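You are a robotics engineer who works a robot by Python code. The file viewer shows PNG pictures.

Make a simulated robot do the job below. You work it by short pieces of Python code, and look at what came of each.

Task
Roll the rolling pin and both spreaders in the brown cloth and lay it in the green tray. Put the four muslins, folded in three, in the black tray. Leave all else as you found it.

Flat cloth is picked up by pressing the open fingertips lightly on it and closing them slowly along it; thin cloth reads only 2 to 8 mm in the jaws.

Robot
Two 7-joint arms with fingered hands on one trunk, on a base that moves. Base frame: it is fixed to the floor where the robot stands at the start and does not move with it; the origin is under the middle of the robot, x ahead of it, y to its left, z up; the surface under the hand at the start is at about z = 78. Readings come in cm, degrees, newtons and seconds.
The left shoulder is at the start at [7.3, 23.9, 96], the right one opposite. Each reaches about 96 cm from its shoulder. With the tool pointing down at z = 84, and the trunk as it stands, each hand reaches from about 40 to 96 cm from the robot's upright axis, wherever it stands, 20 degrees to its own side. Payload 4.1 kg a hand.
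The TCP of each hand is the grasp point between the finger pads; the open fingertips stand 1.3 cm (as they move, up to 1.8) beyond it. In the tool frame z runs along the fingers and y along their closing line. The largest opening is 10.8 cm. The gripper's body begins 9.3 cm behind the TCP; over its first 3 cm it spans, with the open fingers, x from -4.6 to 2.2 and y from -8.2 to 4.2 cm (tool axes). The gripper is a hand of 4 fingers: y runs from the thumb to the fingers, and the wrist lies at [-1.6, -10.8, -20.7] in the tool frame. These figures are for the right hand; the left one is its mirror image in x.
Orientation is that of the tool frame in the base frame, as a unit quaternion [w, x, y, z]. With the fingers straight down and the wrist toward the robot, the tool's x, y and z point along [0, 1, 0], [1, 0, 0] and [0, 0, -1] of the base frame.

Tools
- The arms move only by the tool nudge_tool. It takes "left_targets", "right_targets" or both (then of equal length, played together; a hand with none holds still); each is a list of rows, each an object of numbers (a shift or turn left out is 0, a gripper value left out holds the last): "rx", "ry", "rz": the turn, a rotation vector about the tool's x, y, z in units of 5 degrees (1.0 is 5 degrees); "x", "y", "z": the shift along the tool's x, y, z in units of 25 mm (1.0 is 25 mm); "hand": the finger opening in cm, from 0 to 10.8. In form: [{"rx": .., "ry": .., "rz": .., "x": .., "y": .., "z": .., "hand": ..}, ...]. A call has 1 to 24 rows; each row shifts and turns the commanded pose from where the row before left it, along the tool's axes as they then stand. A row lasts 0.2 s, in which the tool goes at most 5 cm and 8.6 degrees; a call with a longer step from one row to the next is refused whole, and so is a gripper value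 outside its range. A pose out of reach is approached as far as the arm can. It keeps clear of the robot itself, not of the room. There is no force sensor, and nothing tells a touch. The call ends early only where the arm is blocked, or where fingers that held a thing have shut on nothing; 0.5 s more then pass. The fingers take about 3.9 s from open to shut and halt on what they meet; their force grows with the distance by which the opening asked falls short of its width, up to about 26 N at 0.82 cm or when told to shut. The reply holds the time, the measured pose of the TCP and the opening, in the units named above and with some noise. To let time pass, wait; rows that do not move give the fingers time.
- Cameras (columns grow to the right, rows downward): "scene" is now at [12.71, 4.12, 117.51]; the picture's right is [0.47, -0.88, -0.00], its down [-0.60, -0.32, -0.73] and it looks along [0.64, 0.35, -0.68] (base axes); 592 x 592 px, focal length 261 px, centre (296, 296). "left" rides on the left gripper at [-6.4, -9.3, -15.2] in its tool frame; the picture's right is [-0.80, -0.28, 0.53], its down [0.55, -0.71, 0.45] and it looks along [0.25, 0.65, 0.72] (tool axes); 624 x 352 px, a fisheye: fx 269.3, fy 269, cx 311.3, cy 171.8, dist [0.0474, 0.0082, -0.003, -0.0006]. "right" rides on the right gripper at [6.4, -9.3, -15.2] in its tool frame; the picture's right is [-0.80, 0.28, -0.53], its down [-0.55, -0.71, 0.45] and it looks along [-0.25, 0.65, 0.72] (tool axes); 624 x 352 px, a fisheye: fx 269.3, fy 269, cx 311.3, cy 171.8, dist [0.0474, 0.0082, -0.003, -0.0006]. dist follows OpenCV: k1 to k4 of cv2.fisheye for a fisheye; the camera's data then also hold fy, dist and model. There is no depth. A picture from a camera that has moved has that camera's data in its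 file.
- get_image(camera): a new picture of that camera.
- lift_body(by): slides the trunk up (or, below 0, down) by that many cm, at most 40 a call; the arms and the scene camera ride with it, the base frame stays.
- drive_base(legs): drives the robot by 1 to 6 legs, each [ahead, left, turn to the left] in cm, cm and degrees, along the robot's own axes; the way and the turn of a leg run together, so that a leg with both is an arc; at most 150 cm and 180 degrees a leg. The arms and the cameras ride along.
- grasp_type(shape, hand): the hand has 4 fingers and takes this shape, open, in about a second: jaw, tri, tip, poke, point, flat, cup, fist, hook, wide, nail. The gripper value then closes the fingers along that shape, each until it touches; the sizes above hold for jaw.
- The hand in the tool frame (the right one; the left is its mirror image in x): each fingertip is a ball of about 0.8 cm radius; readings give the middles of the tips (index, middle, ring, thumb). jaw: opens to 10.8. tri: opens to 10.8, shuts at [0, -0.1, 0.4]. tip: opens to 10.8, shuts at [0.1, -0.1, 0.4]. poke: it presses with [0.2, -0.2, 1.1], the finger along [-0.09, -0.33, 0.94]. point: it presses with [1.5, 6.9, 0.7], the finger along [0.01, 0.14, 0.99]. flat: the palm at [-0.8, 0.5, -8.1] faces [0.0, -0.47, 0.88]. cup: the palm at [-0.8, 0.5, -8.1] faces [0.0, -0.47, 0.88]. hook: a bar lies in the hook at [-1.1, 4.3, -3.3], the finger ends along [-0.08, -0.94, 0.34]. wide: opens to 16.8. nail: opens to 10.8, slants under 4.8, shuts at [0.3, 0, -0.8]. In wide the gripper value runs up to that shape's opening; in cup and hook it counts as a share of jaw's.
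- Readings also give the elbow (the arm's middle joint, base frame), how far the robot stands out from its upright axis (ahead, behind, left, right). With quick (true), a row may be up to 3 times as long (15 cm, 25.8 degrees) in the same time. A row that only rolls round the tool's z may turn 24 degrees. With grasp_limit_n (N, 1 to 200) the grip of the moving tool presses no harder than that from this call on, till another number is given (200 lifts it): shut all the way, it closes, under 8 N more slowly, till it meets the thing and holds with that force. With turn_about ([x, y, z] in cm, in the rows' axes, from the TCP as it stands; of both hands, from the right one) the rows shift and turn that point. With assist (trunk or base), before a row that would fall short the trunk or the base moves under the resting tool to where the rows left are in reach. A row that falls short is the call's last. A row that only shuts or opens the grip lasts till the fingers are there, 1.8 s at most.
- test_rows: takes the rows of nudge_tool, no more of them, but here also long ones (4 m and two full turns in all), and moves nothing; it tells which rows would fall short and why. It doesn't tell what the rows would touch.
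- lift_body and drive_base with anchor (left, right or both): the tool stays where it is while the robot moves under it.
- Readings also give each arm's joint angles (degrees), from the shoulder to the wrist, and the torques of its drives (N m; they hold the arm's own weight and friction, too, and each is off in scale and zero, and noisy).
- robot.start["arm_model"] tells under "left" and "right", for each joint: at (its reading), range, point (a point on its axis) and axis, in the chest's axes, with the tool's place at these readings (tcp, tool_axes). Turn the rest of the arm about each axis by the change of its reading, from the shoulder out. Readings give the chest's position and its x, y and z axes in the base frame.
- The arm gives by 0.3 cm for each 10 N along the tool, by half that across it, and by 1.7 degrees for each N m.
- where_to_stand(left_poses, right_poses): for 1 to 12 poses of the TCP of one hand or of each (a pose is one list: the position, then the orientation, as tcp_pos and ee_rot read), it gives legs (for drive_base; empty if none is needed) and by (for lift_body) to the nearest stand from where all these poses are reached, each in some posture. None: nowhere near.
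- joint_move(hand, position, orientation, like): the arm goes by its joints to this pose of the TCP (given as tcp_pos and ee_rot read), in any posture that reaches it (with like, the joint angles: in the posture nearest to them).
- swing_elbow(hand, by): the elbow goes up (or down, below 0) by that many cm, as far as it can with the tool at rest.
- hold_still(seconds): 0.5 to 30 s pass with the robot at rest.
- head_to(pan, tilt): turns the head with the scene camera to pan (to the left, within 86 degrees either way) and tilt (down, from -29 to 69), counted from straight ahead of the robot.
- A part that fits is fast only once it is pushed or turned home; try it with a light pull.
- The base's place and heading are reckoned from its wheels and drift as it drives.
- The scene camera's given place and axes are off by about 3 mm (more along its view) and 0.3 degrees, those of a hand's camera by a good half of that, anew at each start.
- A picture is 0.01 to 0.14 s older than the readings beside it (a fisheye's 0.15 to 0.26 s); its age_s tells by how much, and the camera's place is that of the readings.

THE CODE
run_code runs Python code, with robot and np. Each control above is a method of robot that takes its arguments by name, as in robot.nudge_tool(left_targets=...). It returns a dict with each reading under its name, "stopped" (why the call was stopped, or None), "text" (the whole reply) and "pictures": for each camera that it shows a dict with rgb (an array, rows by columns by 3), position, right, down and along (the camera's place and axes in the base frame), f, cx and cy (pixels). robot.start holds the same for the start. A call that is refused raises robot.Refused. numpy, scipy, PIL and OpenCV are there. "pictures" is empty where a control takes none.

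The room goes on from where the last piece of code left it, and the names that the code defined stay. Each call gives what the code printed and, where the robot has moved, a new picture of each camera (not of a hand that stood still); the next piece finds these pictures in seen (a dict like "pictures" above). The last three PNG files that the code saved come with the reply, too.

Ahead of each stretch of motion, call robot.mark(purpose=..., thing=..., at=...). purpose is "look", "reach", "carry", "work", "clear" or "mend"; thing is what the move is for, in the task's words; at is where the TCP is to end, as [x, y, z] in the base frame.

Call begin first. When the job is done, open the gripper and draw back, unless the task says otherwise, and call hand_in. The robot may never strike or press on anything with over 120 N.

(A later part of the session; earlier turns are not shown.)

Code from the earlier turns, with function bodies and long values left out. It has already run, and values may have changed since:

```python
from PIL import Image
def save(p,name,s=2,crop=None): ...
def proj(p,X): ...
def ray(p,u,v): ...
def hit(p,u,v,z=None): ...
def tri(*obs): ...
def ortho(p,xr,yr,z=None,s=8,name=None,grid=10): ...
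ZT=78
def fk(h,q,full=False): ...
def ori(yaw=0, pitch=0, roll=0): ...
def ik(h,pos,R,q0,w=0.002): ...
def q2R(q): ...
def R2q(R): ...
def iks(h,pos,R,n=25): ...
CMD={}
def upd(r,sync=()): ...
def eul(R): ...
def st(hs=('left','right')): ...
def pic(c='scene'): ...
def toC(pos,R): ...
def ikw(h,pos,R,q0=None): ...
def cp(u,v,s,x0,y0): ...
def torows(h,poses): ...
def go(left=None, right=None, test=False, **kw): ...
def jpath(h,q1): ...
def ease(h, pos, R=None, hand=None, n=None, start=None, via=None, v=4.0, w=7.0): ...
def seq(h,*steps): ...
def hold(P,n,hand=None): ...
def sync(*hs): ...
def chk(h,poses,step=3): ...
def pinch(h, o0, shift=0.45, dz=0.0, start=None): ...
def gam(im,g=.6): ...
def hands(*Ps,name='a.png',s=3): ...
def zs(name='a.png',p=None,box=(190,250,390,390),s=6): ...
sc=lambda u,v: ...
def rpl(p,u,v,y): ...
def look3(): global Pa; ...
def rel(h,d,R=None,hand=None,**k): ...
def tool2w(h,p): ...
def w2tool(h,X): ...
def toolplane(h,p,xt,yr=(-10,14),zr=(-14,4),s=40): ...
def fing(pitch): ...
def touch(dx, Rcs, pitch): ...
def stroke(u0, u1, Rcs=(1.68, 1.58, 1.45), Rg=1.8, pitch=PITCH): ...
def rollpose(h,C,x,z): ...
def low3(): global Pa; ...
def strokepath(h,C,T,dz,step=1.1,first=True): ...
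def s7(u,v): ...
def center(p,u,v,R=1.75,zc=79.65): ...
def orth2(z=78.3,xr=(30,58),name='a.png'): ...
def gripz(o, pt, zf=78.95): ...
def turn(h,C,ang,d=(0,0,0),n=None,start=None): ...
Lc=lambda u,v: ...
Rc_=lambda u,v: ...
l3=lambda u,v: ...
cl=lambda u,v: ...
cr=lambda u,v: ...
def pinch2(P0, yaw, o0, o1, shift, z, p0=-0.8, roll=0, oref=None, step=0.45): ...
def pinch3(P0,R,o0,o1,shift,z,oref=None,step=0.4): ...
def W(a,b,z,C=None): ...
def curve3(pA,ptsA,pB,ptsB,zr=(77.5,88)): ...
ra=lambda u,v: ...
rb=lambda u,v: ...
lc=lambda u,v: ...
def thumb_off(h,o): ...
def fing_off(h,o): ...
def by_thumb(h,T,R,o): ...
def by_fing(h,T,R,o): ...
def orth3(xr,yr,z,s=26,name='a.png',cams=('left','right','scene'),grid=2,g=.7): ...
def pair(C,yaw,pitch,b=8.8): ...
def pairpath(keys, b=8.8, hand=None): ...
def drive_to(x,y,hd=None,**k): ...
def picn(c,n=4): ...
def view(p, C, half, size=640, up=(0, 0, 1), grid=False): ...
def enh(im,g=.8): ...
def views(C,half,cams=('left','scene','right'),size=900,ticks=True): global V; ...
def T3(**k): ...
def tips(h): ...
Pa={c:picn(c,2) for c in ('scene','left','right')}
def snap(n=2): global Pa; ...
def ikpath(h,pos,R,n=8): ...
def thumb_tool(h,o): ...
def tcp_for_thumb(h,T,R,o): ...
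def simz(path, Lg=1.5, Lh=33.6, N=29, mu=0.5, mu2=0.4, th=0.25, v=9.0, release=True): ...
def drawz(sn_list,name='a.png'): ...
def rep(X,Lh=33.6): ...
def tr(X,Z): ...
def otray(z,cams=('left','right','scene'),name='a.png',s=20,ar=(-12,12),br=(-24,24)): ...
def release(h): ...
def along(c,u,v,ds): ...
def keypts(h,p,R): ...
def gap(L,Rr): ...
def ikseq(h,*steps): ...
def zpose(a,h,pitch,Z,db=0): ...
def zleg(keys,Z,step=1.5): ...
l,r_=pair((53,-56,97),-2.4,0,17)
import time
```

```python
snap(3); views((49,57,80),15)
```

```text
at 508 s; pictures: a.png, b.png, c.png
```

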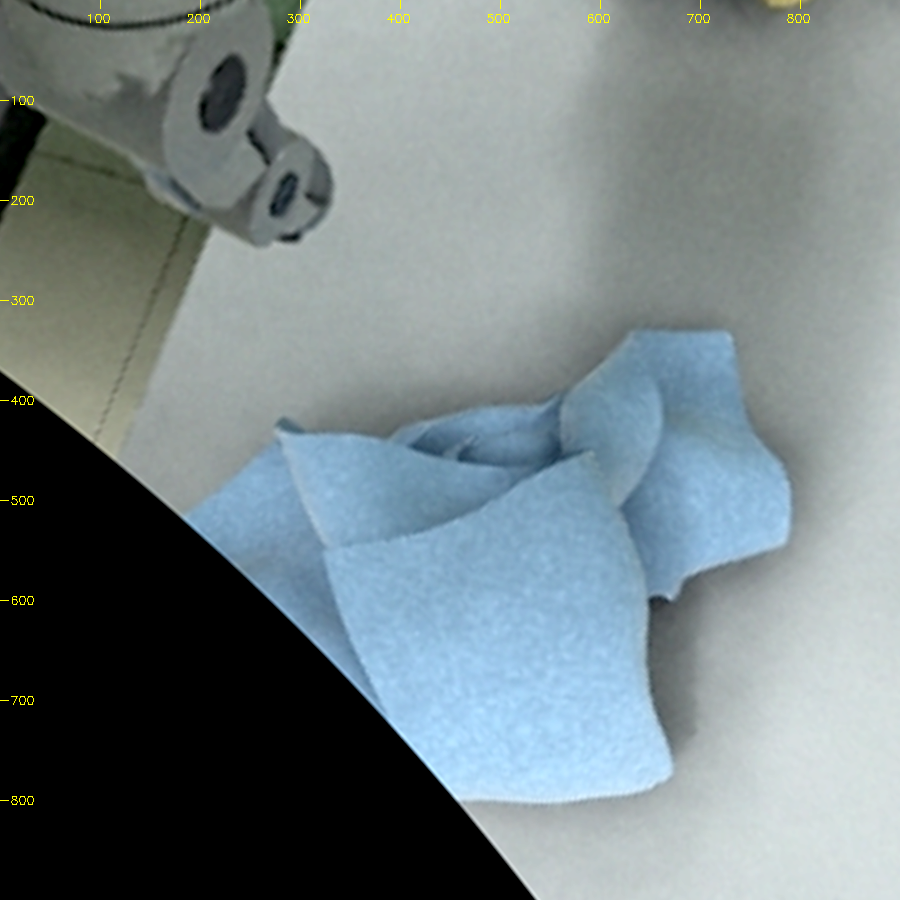

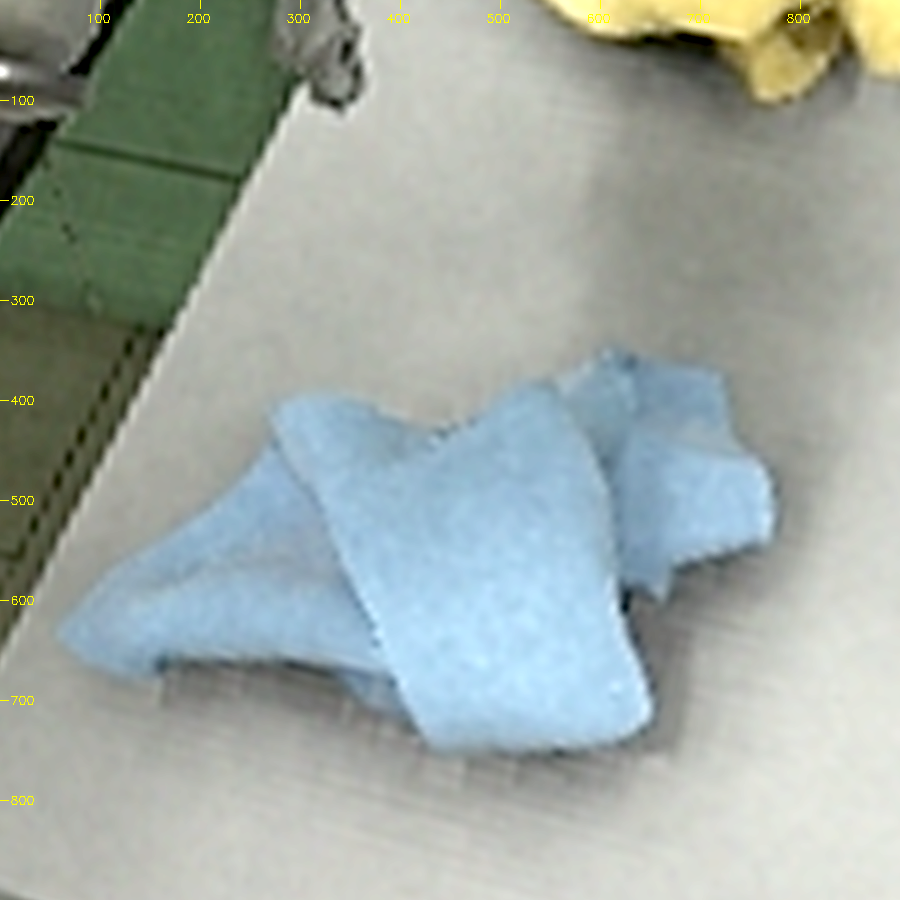

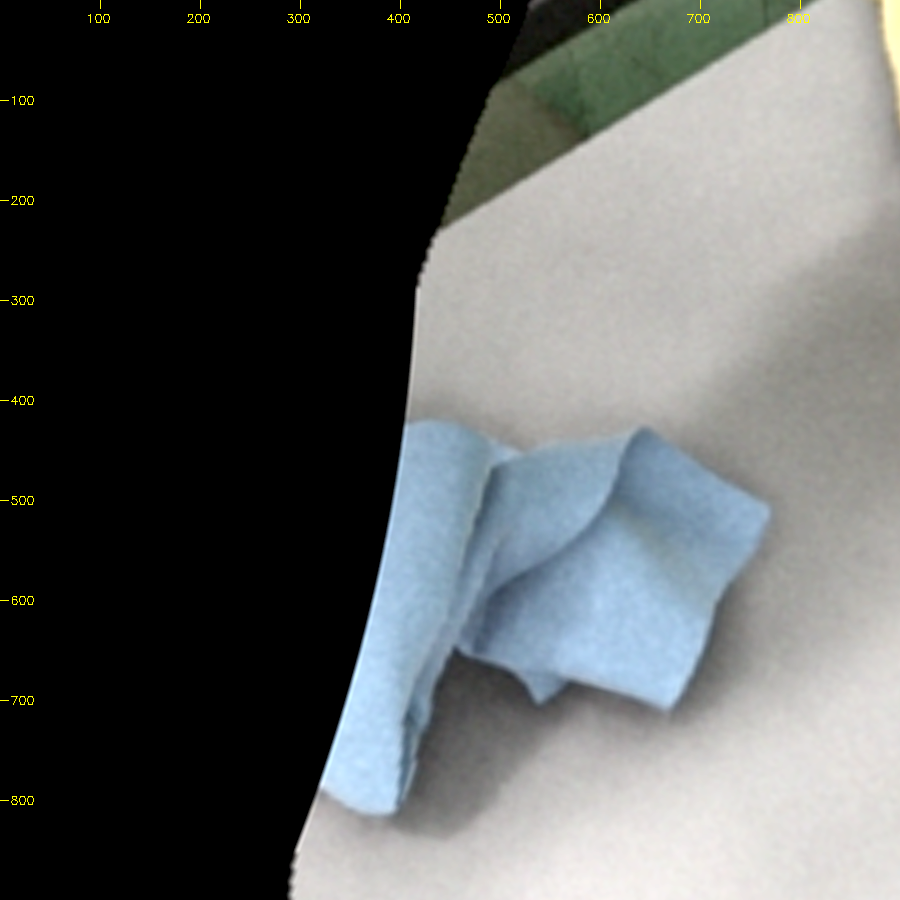

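```python
print('corner',T3(l=(731,334),s=(722,375),r=(770,510)))
print('tip2',T3(l=(788,545),s=(773,540),r=(672,711)))
print('fold',T3(l=(635,332),s=(612,350),r=(642,428)))
print('small tip',T3(l=(675,600),s=(662,598),r=(542,703)))
print('peak',T3(l=(592,453),s=(545,385)))
print('near',T3(l=(672,775),s=(652,715),r=(398,810)))
print('left top',T3(l=(278,425),s=(272,412)))
print(curve3(V['left'],[(735,360),(742,400),(755,435),(780,462),(790,490),(790,520)],V['right'],[(770,510),(755,550),(720,595),(700,650),(672,711)]))
print(curve3(V['left'],[(650,331),(680,331),(710,332)],V['right'],[(642,428),(700,468),(770,510)]))
for c in V: print(c,V[c]['position'].round(1))
print(ZT)
```

```text
corner (array([55.81, 49.13, 78.14]), [0.32, 0.28, 0.05])
tip2 (array([49.07, 45.7 , 78.64]), [0.28, 0.32, 0.12])
fold (array([53.84, 52.42, 81.09]), [0.43, 0.33, 0.11])
small tip (array([46.39, 48.71, 77.92]), [0.27, 0.36, 0.13])
peak (array([48.75, 52.81, 85.33]), [0.47, 0.47])
near (array([41.07, 47.67, 79.85]), [0.23, 0.3, 0.09])
left top (array([47.92, 62.51, 81.68]), [0.17, 0.17])
[[5.503e+01 4.860e+01 7.855e+01 3.500e-01]
 [5.372e+01 4.802e+01 7.845e+01 8.000e-02]
 [5.245e+01 4.741e+01 7.910e+01 2.900e-01]
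 [5.152e+01 4.658e+01 8.005e+01 2.500e-01]
 [5.071e+01 4.608e+01 8.005e+01 5.900e-01]
 [4.987e+01 4.576e+01 7.955e+01 5.500e-01]]
[[55.67 51.65 77.5   1.52]
 [55.95 50.62 77.5   3.7 ]
 [56.19 49.58 77.5   4.83]]
left [ 42.9  52.2 112.4]
scene [  7.   37.8 142.7]
right [ 41.9  31.2 112.2]
78
at 508 s; pictures: none, as the robot has not moved
```

```python
import linecache
ks=[k for k in linecache.cache if k[:4]==pinch3.__code__.co_filename[:4]]
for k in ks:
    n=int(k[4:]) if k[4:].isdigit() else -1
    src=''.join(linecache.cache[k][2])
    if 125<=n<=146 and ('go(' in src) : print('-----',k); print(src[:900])
Image.fromarray(Pa['scene']['rgb']).resize((1184,1184),Image.BICUBIC).save('a.png')
```

```text
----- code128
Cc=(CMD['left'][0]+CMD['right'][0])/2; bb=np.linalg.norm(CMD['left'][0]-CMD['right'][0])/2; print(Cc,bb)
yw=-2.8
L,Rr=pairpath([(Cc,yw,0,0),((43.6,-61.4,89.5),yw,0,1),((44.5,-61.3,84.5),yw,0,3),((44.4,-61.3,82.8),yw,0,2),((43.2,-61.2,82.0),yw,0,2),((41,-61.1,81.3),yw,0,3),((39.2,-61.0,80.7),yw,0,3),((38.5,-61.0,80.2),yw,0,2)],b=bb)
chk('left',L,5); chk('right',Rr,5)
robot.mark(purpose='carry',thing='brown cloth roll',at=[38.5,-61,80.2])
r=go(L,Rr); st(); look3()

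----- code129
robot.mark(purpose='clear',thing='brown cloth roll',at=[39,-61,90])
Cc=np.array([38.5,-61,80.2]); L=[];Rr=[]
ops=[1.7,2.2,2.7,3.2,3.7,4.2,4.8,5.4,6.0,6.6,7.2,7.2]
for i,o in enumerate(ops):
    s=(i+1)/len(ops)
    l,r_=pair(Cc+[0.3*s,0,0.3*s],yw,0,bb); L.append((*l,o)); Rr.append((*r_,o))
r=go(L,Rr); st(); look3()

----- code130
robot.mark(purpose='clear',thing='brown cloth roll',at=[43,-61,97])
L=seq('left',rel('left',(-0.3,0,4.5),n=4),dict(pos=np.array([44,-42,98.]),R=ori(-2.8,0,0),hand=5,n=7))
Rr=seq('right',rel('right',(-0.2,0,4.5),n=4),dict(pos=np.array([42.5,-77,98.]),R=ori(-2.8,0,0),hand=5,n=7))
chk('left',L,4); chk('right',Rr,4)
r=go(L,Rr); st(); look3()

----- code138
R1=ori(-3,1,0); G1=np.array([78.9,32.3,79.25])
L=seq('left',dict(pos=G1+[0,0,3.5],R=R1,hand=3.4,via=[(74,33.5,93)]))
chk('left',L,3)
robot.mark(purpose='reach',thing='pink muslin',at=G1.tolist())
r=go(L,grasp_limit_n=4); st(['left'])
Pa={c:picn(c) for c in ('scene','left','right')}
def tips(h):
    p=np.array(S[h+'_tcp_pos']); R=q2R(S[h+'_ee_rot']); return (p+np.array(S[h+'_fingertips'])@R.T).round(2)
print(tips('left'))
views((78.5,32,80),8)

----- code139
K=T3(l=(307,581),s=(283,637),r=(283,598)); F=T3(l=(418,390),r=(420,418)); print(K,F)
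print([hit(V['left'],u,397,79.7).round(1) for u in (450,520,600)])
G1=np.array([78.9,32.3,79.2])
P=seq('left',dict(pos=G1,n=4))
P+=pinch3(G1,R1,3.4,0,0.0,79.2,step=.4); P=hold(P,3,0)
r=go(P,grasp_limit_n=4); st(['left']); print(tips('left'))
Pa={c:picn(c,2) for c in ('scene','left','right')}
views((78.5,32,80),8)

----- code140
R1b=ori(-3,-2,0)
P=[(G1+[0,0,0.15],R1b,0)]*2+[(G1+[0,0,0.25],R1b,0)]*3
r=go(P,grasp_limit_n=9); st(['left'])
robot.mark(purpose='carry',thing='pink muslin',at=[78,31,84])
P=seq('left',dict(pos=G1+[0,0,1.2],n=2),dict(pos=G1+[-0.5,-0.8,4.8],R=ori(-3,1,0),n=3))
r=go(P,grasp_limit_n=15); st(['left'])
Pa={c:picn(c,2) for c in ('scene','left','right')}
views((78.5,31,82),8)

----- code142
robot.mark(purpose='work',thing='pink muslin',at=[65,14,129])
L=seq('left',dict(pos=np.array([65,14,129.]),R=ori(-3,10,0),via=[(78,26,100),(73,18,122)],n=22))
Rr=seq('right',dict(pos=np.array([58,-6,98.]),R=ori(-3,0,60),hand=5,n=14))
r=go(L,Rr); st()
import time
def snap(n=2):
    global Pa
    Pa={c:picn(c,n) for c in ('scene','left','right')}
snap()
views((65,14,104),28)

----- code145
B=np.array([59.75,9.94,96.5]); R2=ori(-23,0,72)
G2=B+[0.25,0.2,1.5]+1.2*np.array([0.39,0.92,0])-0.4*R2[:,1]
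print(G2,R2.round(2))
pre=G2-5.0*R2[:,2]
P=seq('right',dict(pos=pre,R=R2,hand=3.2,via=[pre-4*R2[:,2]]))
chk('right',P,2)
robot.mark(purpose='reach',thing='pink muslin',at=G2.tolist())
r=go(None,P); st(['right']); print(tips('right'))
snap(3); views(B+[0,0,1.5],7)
at 508 s; pictures: a.png
```

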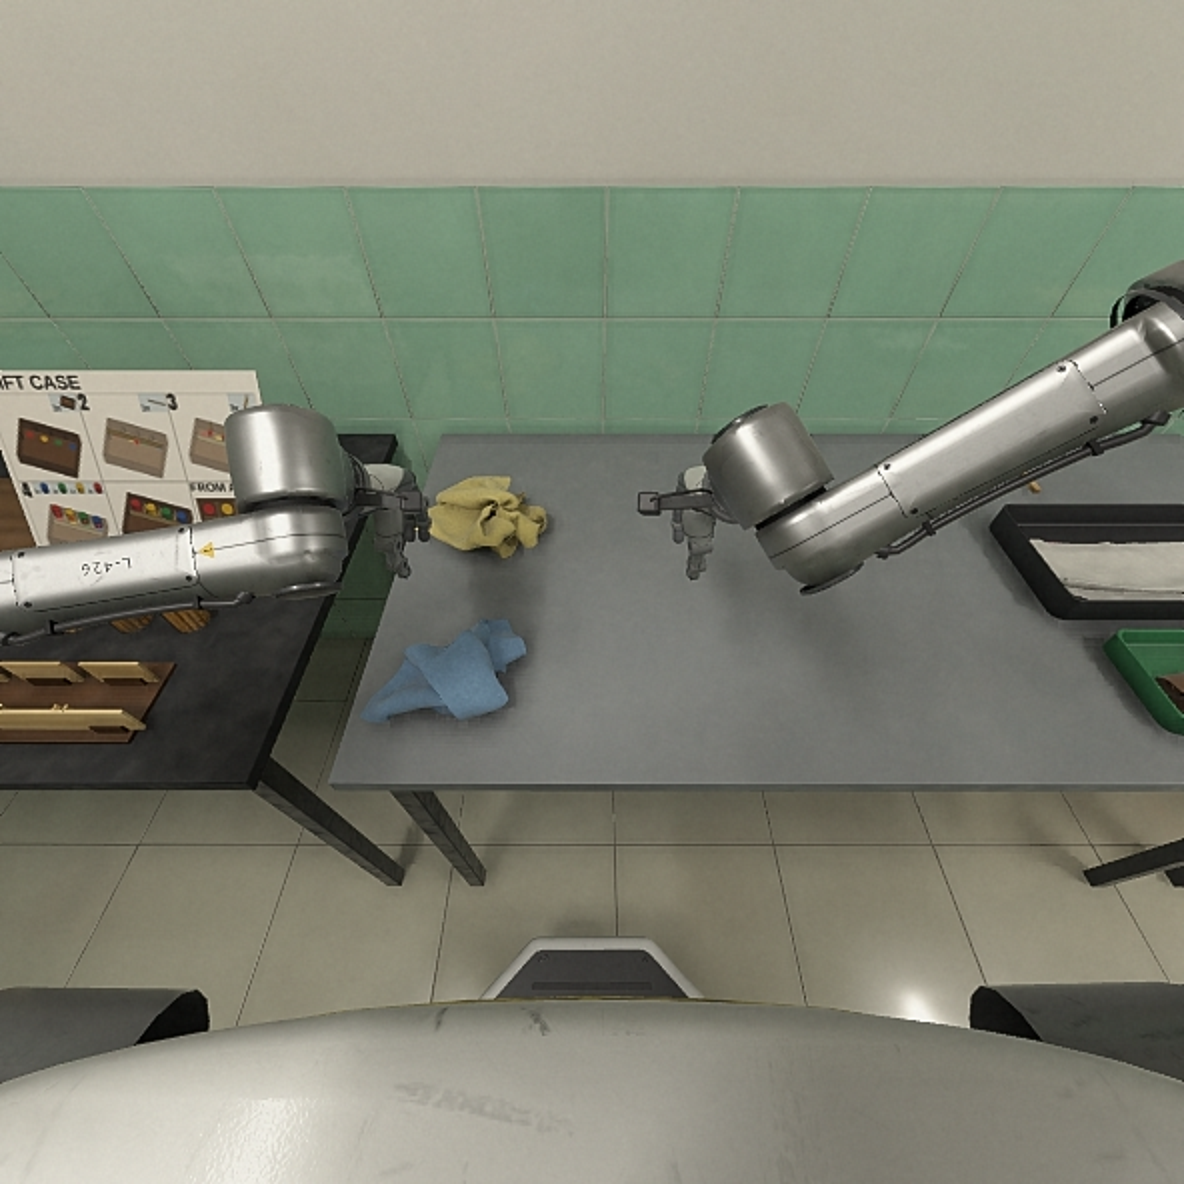

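```python
Cn=np.array([55.8,49.1,0]); a=np.radians(29); e1=-np.array([np.cos(a),np.sin(a),0]); e2=np.array([-np.sin(a),np.cos(a),0])
R1=ori(29,1,0); G1=Cn+1.5*e2+0.3*e1+[0,0,79.2]; print(G1)
Rr=seq('right',dict(pos=G1+[0,0,4.2],R=R1,hand=3.4,via=[(54,45,91)],n=11))
L=seq('left',dict(pos=np.array([55,63,97.]),R=ori(0,0,-30),n=7))
print(gap(L,Rr)); chk('right',Rr,3); chk('left',L,3)
```

```text
[54.81039966 50.26648667 79.2       ]
[21. 21. 21. 21. 21. 22. 20. 18. 16. 15. 14.]
right [52. 29. 96.] [101.0, 49.0, -118.0, 128.0, 38.0, -60.0, 119.0] 0.0 [ 35.  -2. 135.]
right [53. 37. 93.] [99.0, 37.0, -116.0, 119.0, 36.0, -56.0, 116.0] 0.0 [ 39.   5. 132.]
right [54. 45. 88.] [96.0, 26.0, -116.0, 107.0, 34.0, -50.0, 111.0] 0.0 [ 40.  11. 128.]
right [55. 50. 83.] [92.0, 17.0, -117.0, 95.0, 32.0, -42.0, 106.0] 0.0 [ 41.  16. 123.]
left [53. 59. 97.] [49.0, 66.0, -58.0, 133.0, 39.0, -78.0, 78.0] 0.0 [ 26.  92. 115.]
left [54. 61. 97.] [40.0, 73.0, -50.0, 129.0, 45.0, -58.0, 78.0] 0.0 [ 21.  95. 116.]
left [55. 63. 97.] [33.0, 77.0, -46.0, 124.0, 52.0, -42.0, 76.0] 0.0 [ 18.  96. 116.]
at 508 s; pictures: none, as the robot has not moved
```

```python
robot.mark(purpose='reach',thing='blue muslin',at=G1.tolist())
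r=go(L,Rr,grasp_limit_n=4); st(); print(tips('right'))
Vold=dict(V); snap(3); views((54.5,50,80),7)
```

```text
t 511.0 base [-6.12, 38.38, -2.4] chest [-5.78, 38.5, 122.19]
left [54.92, 63.05, 96.93] [ -0.1   0.4 -30. ] open 4.35 err [-0.08  0.05 -0.07] q [32.0, 76.0, -45.0, 125.0, 51.0, -43.0, 77.0] elb [17.4, 96.7, 115.7]
right [54.82, 50.33, 83.41] [29.   1.   0.1] open 3.46 err [0.01 0.06 0.01] q [91.0, 18.0, -116.0, 96.0, 32.0, -43.0, 106.0] elb [40.5, 15.4, 123.1]
[[56.57 52.2  83.07]
 [57.37 50.59 83.01]
 [58.31 49.15 83.48]
 [52.72 48.99 83.06]]
at 511 s; pictures: scene, right, left, a.png, b.png, c.png
```

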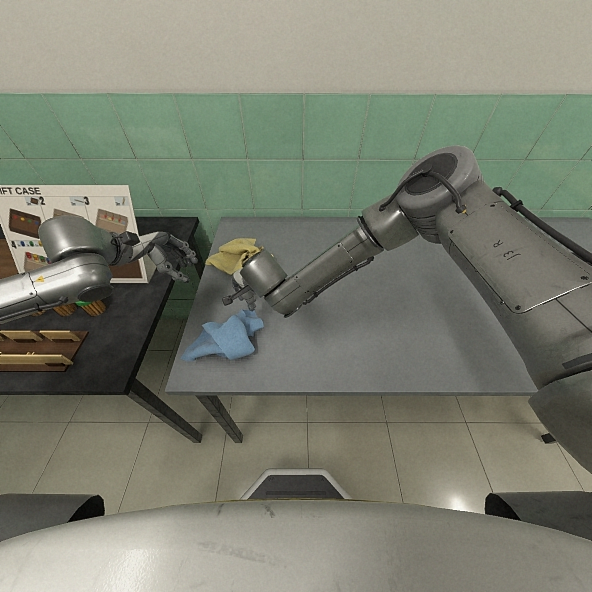

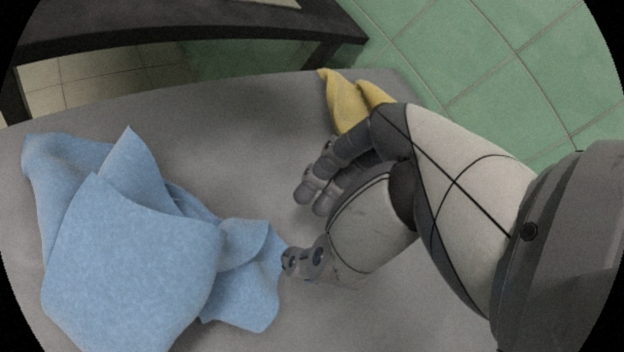

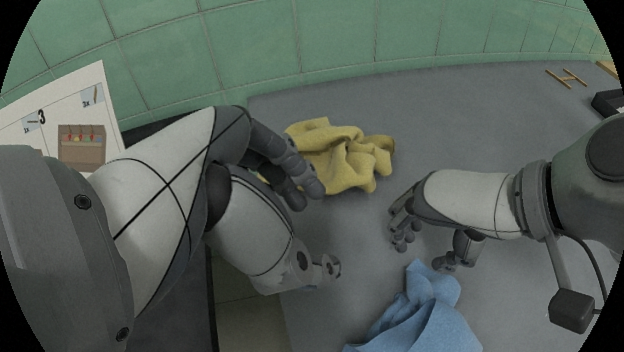

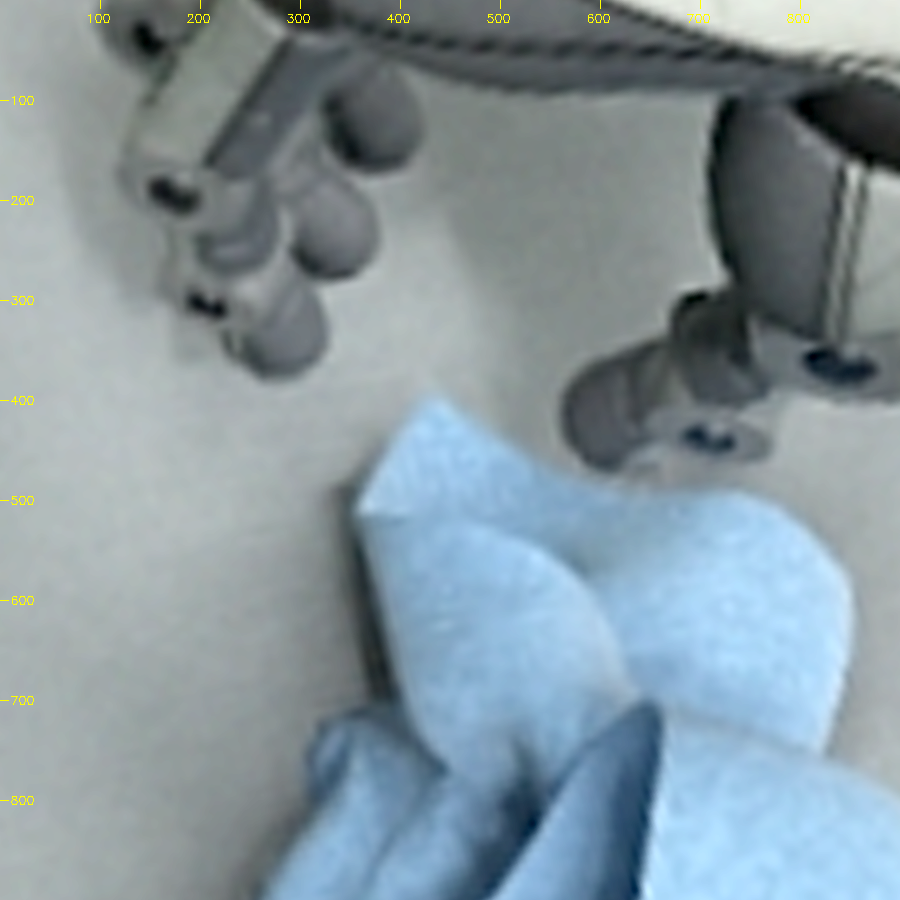

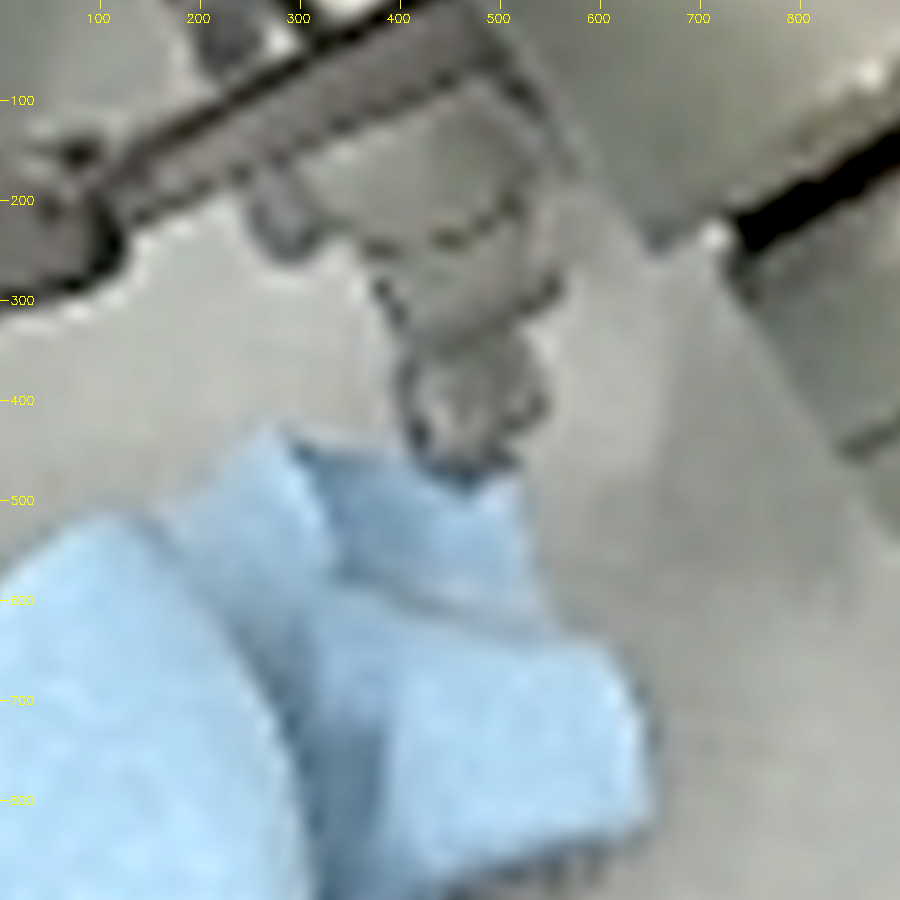

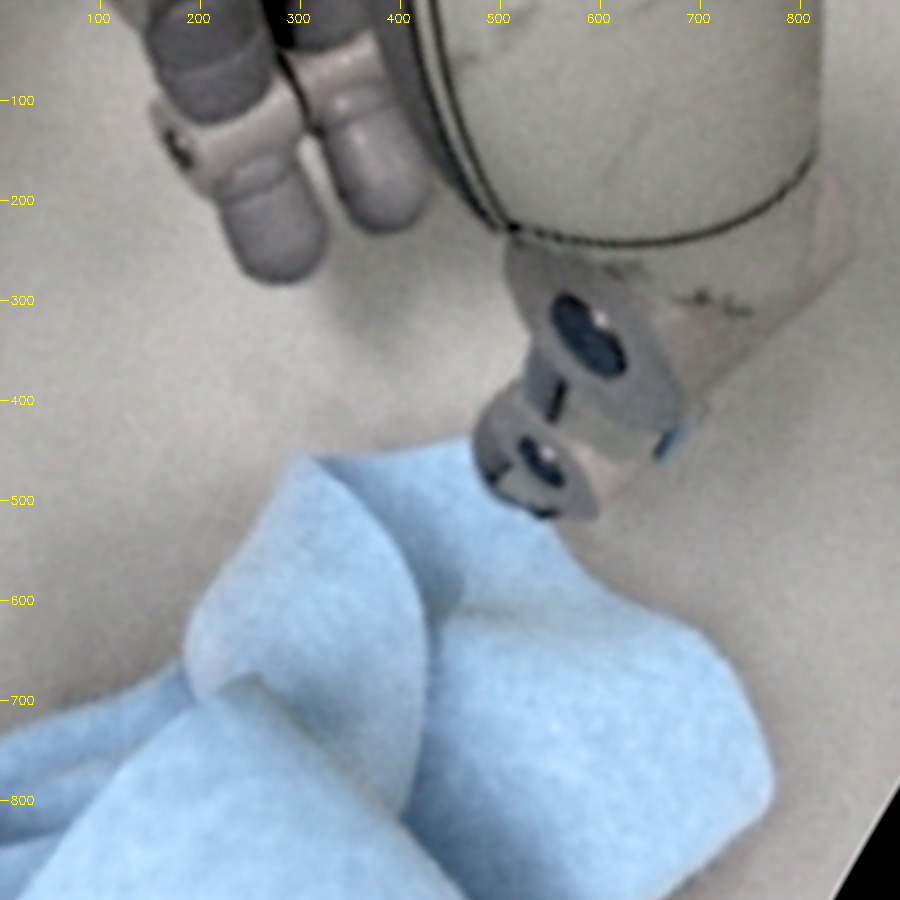

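```python
print('corner',tri((V['left'],435,395),(Vold['right'],770,510),(Vold['left'],731,334),(V['scene'],520,478)))
print('fold',tri((V['left'],355,512),(V['right'],300,453),(Vold['right'],642,428)))
print(curve3(V['right'],[(330,458),(370,455),(410,448),(460,438)],V['left'],[(435,395),(400,440),(355,512)]))
print(curve3(V['right'],[(330,458),(370,455),(410,448),(460,438)],Vold['right'],[(642,428),(700,468),(770,510)]))
print(curve3(V['right'],[(560,545),(600,590),(650,615),(700,635),(745,700)],V['left'],[(435,395),(490,430),(550,470),(620,488),(730,490),(790,515),(850,590)]))
T=tips('right')-[0,0,4.2]
for c in V: print(c,proj(V[c],T).round().tolist())
```

```text
corner (array([55.73, 49.  , 78.35]), [0.18, 0.07, 0.24, 0.35])
fold (array([53.92, 52.36, 81.2 ]), [0.24, 0.12, 0.21])
[[54.5  51.86 79.95  0.55]
 [54.81 51.23 79.45  0.92]
 [55.15 50.57 79.05  0.48]
 [55.53 49.71 78.65  0.36]]
[[54.01 51.84 80.75  0.21]
 [54.33 51.24 80.25  0.37]
 [54.42 50.62 80.25  0.36]
 [54.64 49.83 80.1   0.26]]
[[49.99 49.32 85.35  0.36]
 [49.7  48.87 84.8   0.99]
 [49.99 48.06 83.4   0.6 ]
 [50.67 46.92 81.1   0.34]
 [50.09 46.19 80.05  0.9 ]]
left [[249.0, 451.0], [299.0, 365.0], [338.0, 267.0], [553.0, 533.0]]
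scene [[341.0, 377.0], [449.0, 351.0], [546.0, 297.0], [497.0, 592.0]]
right [[308.0, 387.0], [401.0, 346.0], [479.0, 282.0], [521.0, 581.0]]
at 511 s; pictures: none, as the robot has not moved
```

```python
P=seq('right',dict(pos=G1,n=4))
P+=pinch3(G1,R1,3.4,0,0.4,79.2,step=.4); P=hold(P,3,0)
r=go(None,P,grasp_limit_n=4); st(['right']); print(tips('right'))
snap(2); views((54,50,80),7)
```

```text
t 514.7 base [-6.12, 38.38, -2.4] chest [-5.86, 38.47, 121.84]
right [53.65, 49.67, 79.42] [29.   1.   0.1] open 0.0 err [0.03 0.06 0.22] q [87.0, 17.0, -117.0, 94.0, 27.0, -44.0, 107.0] elb [40.2, 14.9, 119.5]
[[53.42 50.56 79.1 ]
 [54.33 48.94 79.09]
 [54.98 47.21 79.46]
 [52.78 49.34 78.97]]
at 515 s; pictures: scene, right, a.png, b.png, c.png
```

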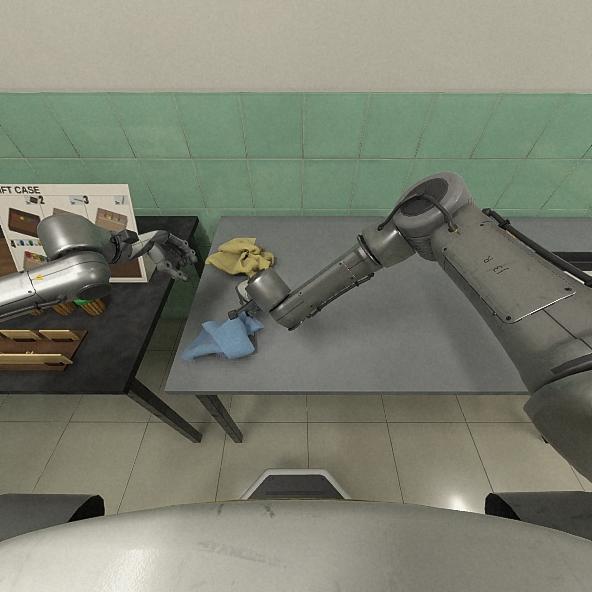

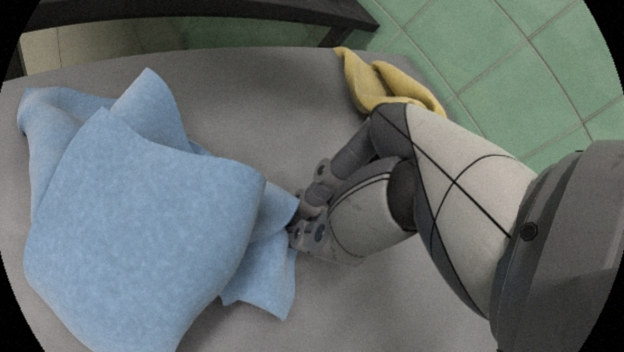

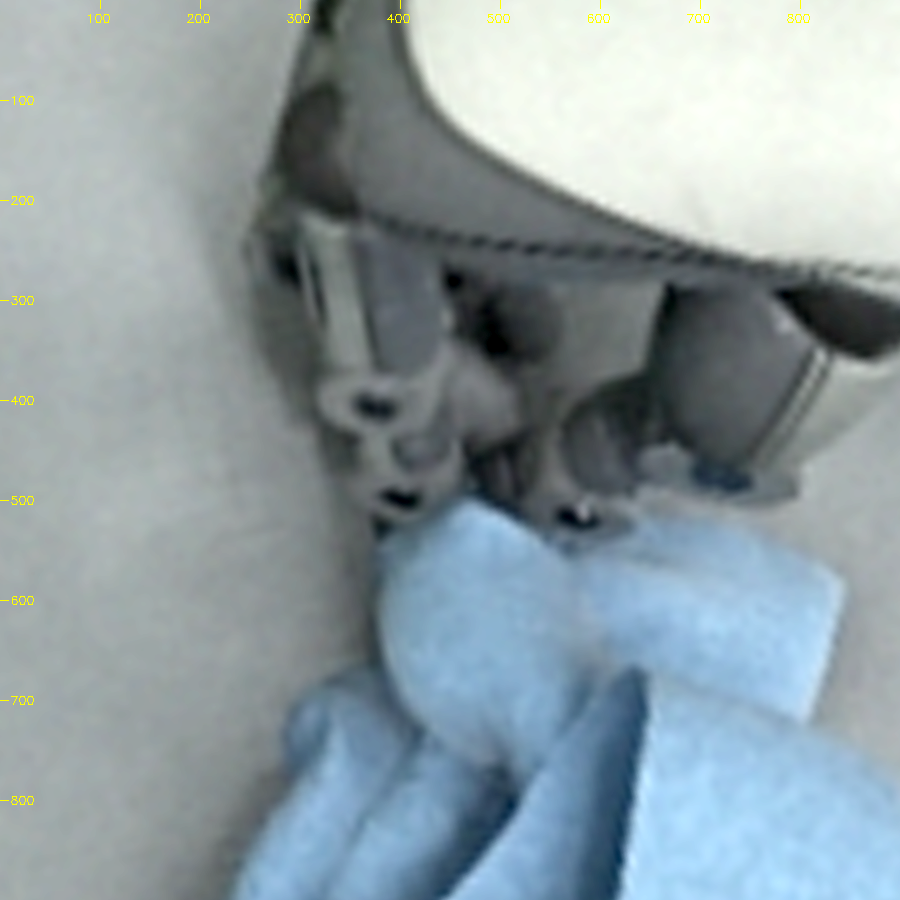

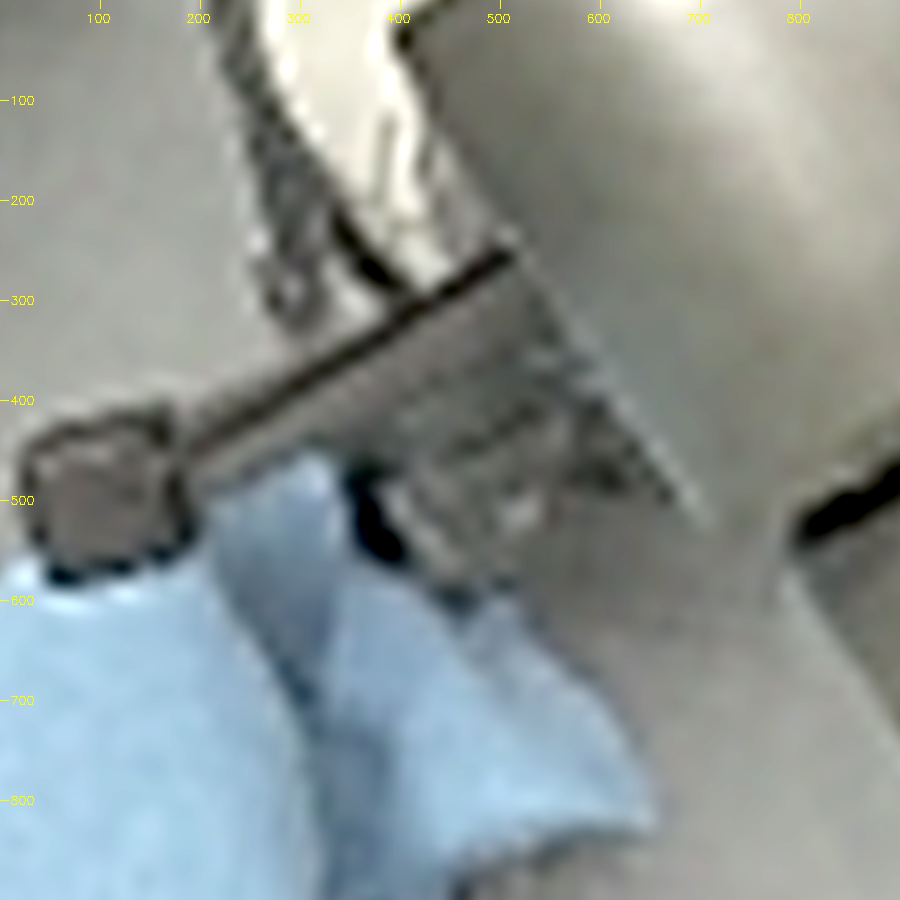

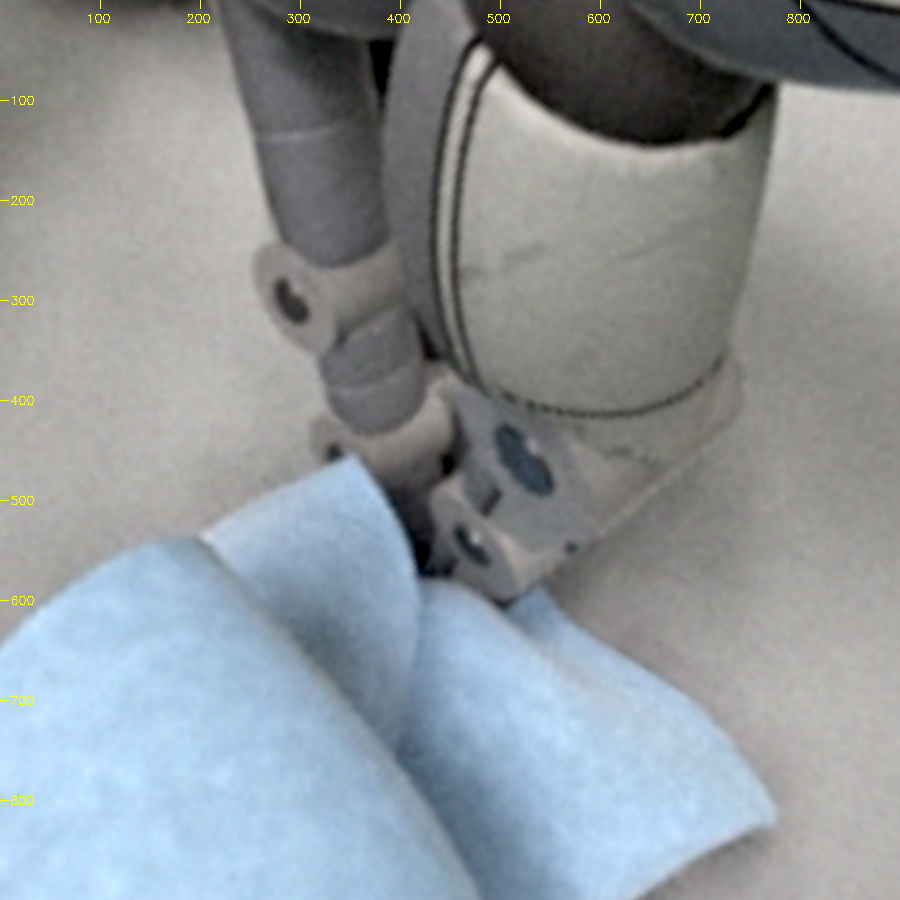

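```python
Gc=CMD['right'][0].copy(); R1b=ori(29,-2,0)
P=[(Gc+[0,0,0.15],R1b,0)]*2+[(Gc+[0,0,0.25],R1b,0)]*2
r=go(None,P,grasp_limit_n=9); st(['right'])
robot.mark(purpose='carry',thing='blue muslin',at=[54,48,84])
P=seq('right',dict(pos=Gc+[0,0,1.2],n=2),dict(pos=Gc+[0.2,-0.8,4.5],R=ori(28,1,0),n=3))
r=go(None,P,grasp_limit_n=15); st(['right'])
snap(2); views((53.5,49.5,82),7)
```

```text
t 516.0 base [-6.12, 38.38, -2.4] chest [-5.78, 38.51, 121.84]
right [53.66, 49.68, 79.5] [29.1 -1.7 -0.2] open 0.0 err [0.04 0.07 0.05] q [89.0, 16.0, -118.0, 94.0, 32.0, -42.0, 105.0] elb [40.3, 15.8, 120.6]
t 517.5 base [-6.12, 38.38, -2.4] chest [-5.8, 38.48, 122.05]
right [53.79, 48.81, 83.76] [27.9  1.1 -0. ] open 0.0 err [-0.03  0.    0.06] q [91.0, 20.0, -116.0, 100.0, 30.0, -46.0, 108.0] elb [40.5, 13.8, 123.4]
at 518 s; pictures: scene, right, a.png, b.png, c.png
```

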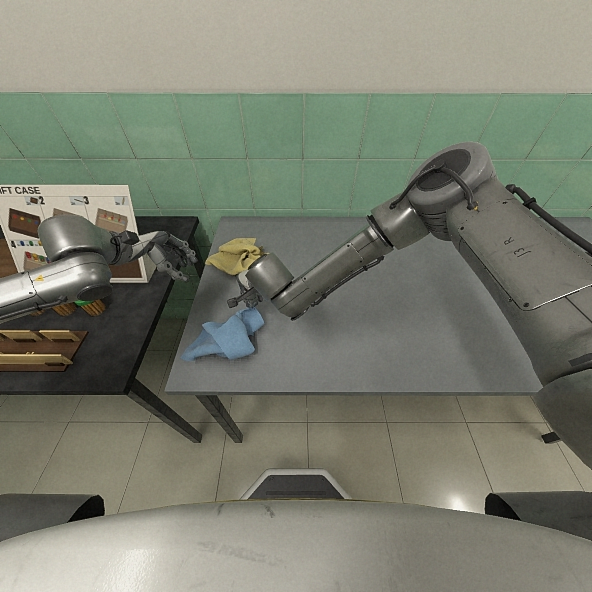

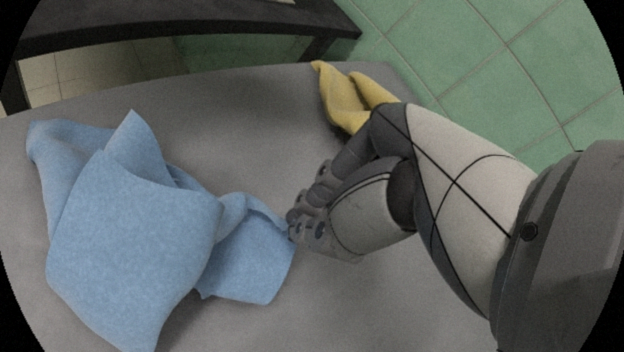

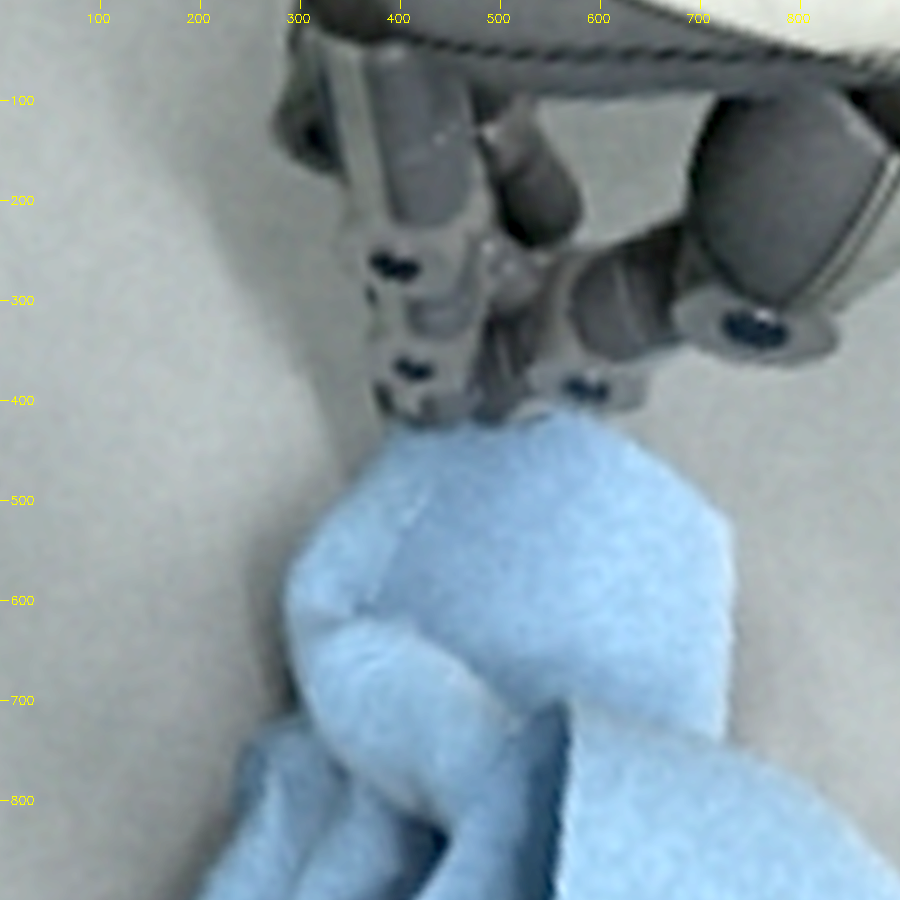

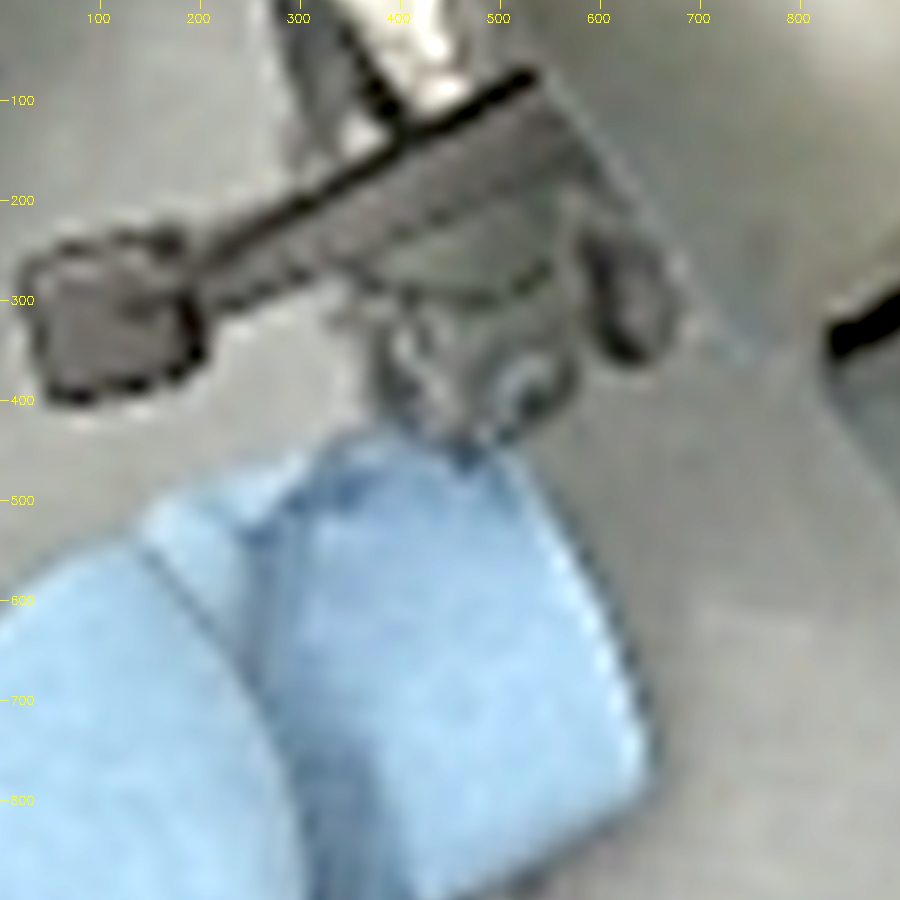

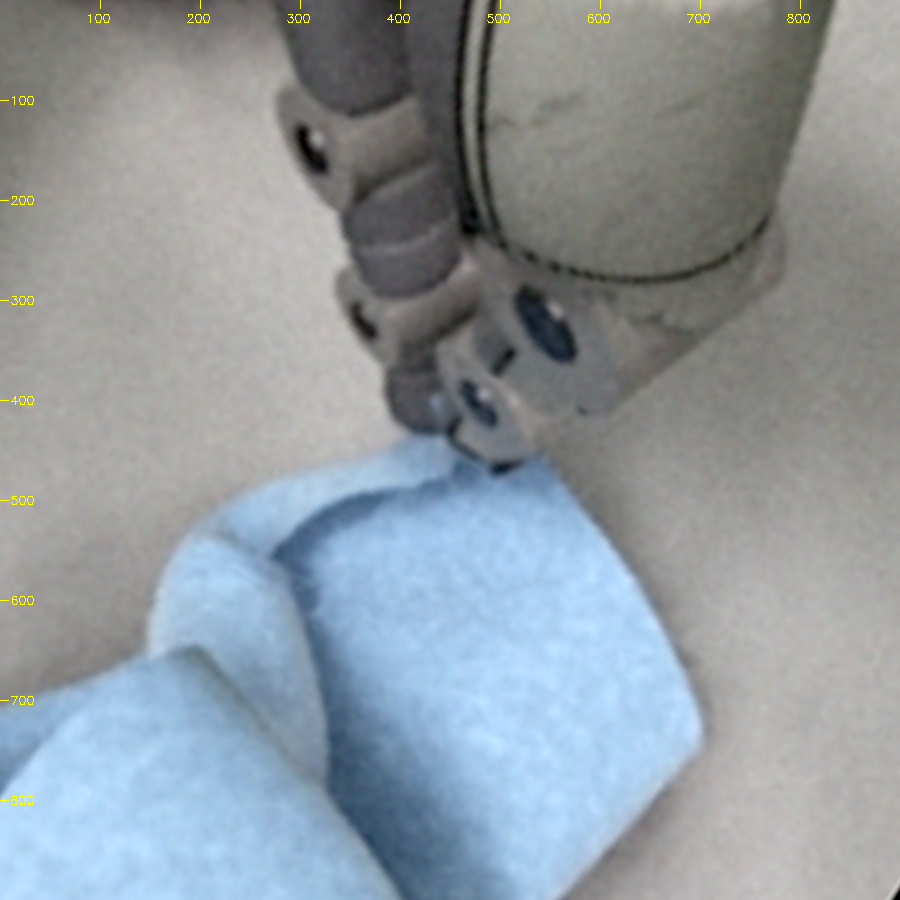

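```python
Rr=seq('right',dict(pos=np.array([59,24,128.]),R=ori(10,10,0),via=[(54,46,100),(56,34,122)],n=23))
L=[(*CMD['left'],None)]*13+seq('left',dict(pos=np.array([56,47,99.]),R=ori(8,0,-60),hand=3.2,n=10))
print(gap(L,Rr)); chk('right',Rr,5); chk('left',L,5)
robot.mark(purpose='work',thing='blue muslin',at=[59,24,128])
r=go(L,Rr); st(); time.sleep(2.5); snap(2); views((59,24,103),27)
```

```text
[15. 15. 15. 15. 16. 17. 18. 20. 21. 22. 24. 25. 27. 28. 29. 30. 31. 32.
 33. 34. 36. 37. 37.]
right [54. 48. 89.] [97.0, 24.0, -115.0, 106.0, 34.0, -48.0, 108.0] 0.0 [ 40.  12. 128.]
right [ 55.  44. 101.] [108.0, 35.0, -113.0, 116.0, 43.0, -50.0, 107.0] 0.0 [ 38.   8. 137.]
right [ 56.  38. 111.] [118.0, 46.0, -112.0, 122.0, 54.0, -49.0, 101.0] 0.0 [ 33.   3. 145.]
right [ 57.  32. 121.] [126.0, 57.0, -111.0, 122.0, 68.0, -49.0, 89.0] 0.0 [ 27.  -2. 149.]
right [ 59.  24. 128.] [131.0, 65.0, -110.0, 117.0, 78.0, -50.0, 75.0] 0.0 [ 23.  -6. 150.]
left [55. 63. 97.] [33.0, 76.0, -45.0, 124.0, 52.0, -43.0, 76.0] 0.0 [ 18.  97. 116.]
left [55. 63. 97.] [33.0, 76.0, -45.0, 124.0, 52.0, -43.0, 76.0] 0.0 [ 18.  97. 116.]
left [55. 63. 97.] [33.0, 76.0, -45.0, 124.0, 52.0, -43.0, 76.0] 0.0 [ 18.  97. 116.]
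left [56. 55. 98.] [28.0, 64.0, -40.0, 125.0, 41.0, -42.0, 89.0] 0.0 [ 19.  94. 108.]
left [56. 47. 99.] [24.0, 47.0, -36.0, 124.0, 29.0, -42.0, 98.0] 0.0 [19. 87. 99.]
t 523.0 base [-6.12, 38.38, -2.4] chest [-5.84, 38.33, 122.15]
left [55.97, 46.98, 98.95] [  7.9  -0.1 -59.9] open 3.25 err [-0.03 -0.02 -0.05] q [24.0, 48.0, -37.0, 124.0, 28.0, -42.0, 99.0] elb [19.2, 87.4, 99.0]
right [58.98, 23.96, 128.11] [10.2 10.1  0.1] open 0.0 err [-0.02 -0.04  0.11] q [134.0, 65.0, -114.0, 118.0, 79.0, -48.0, 76.0] elb [21.8, -5.5, 150.9]
at 526 s; pictures: scene, right, left, a.png, b.png, c.png
```

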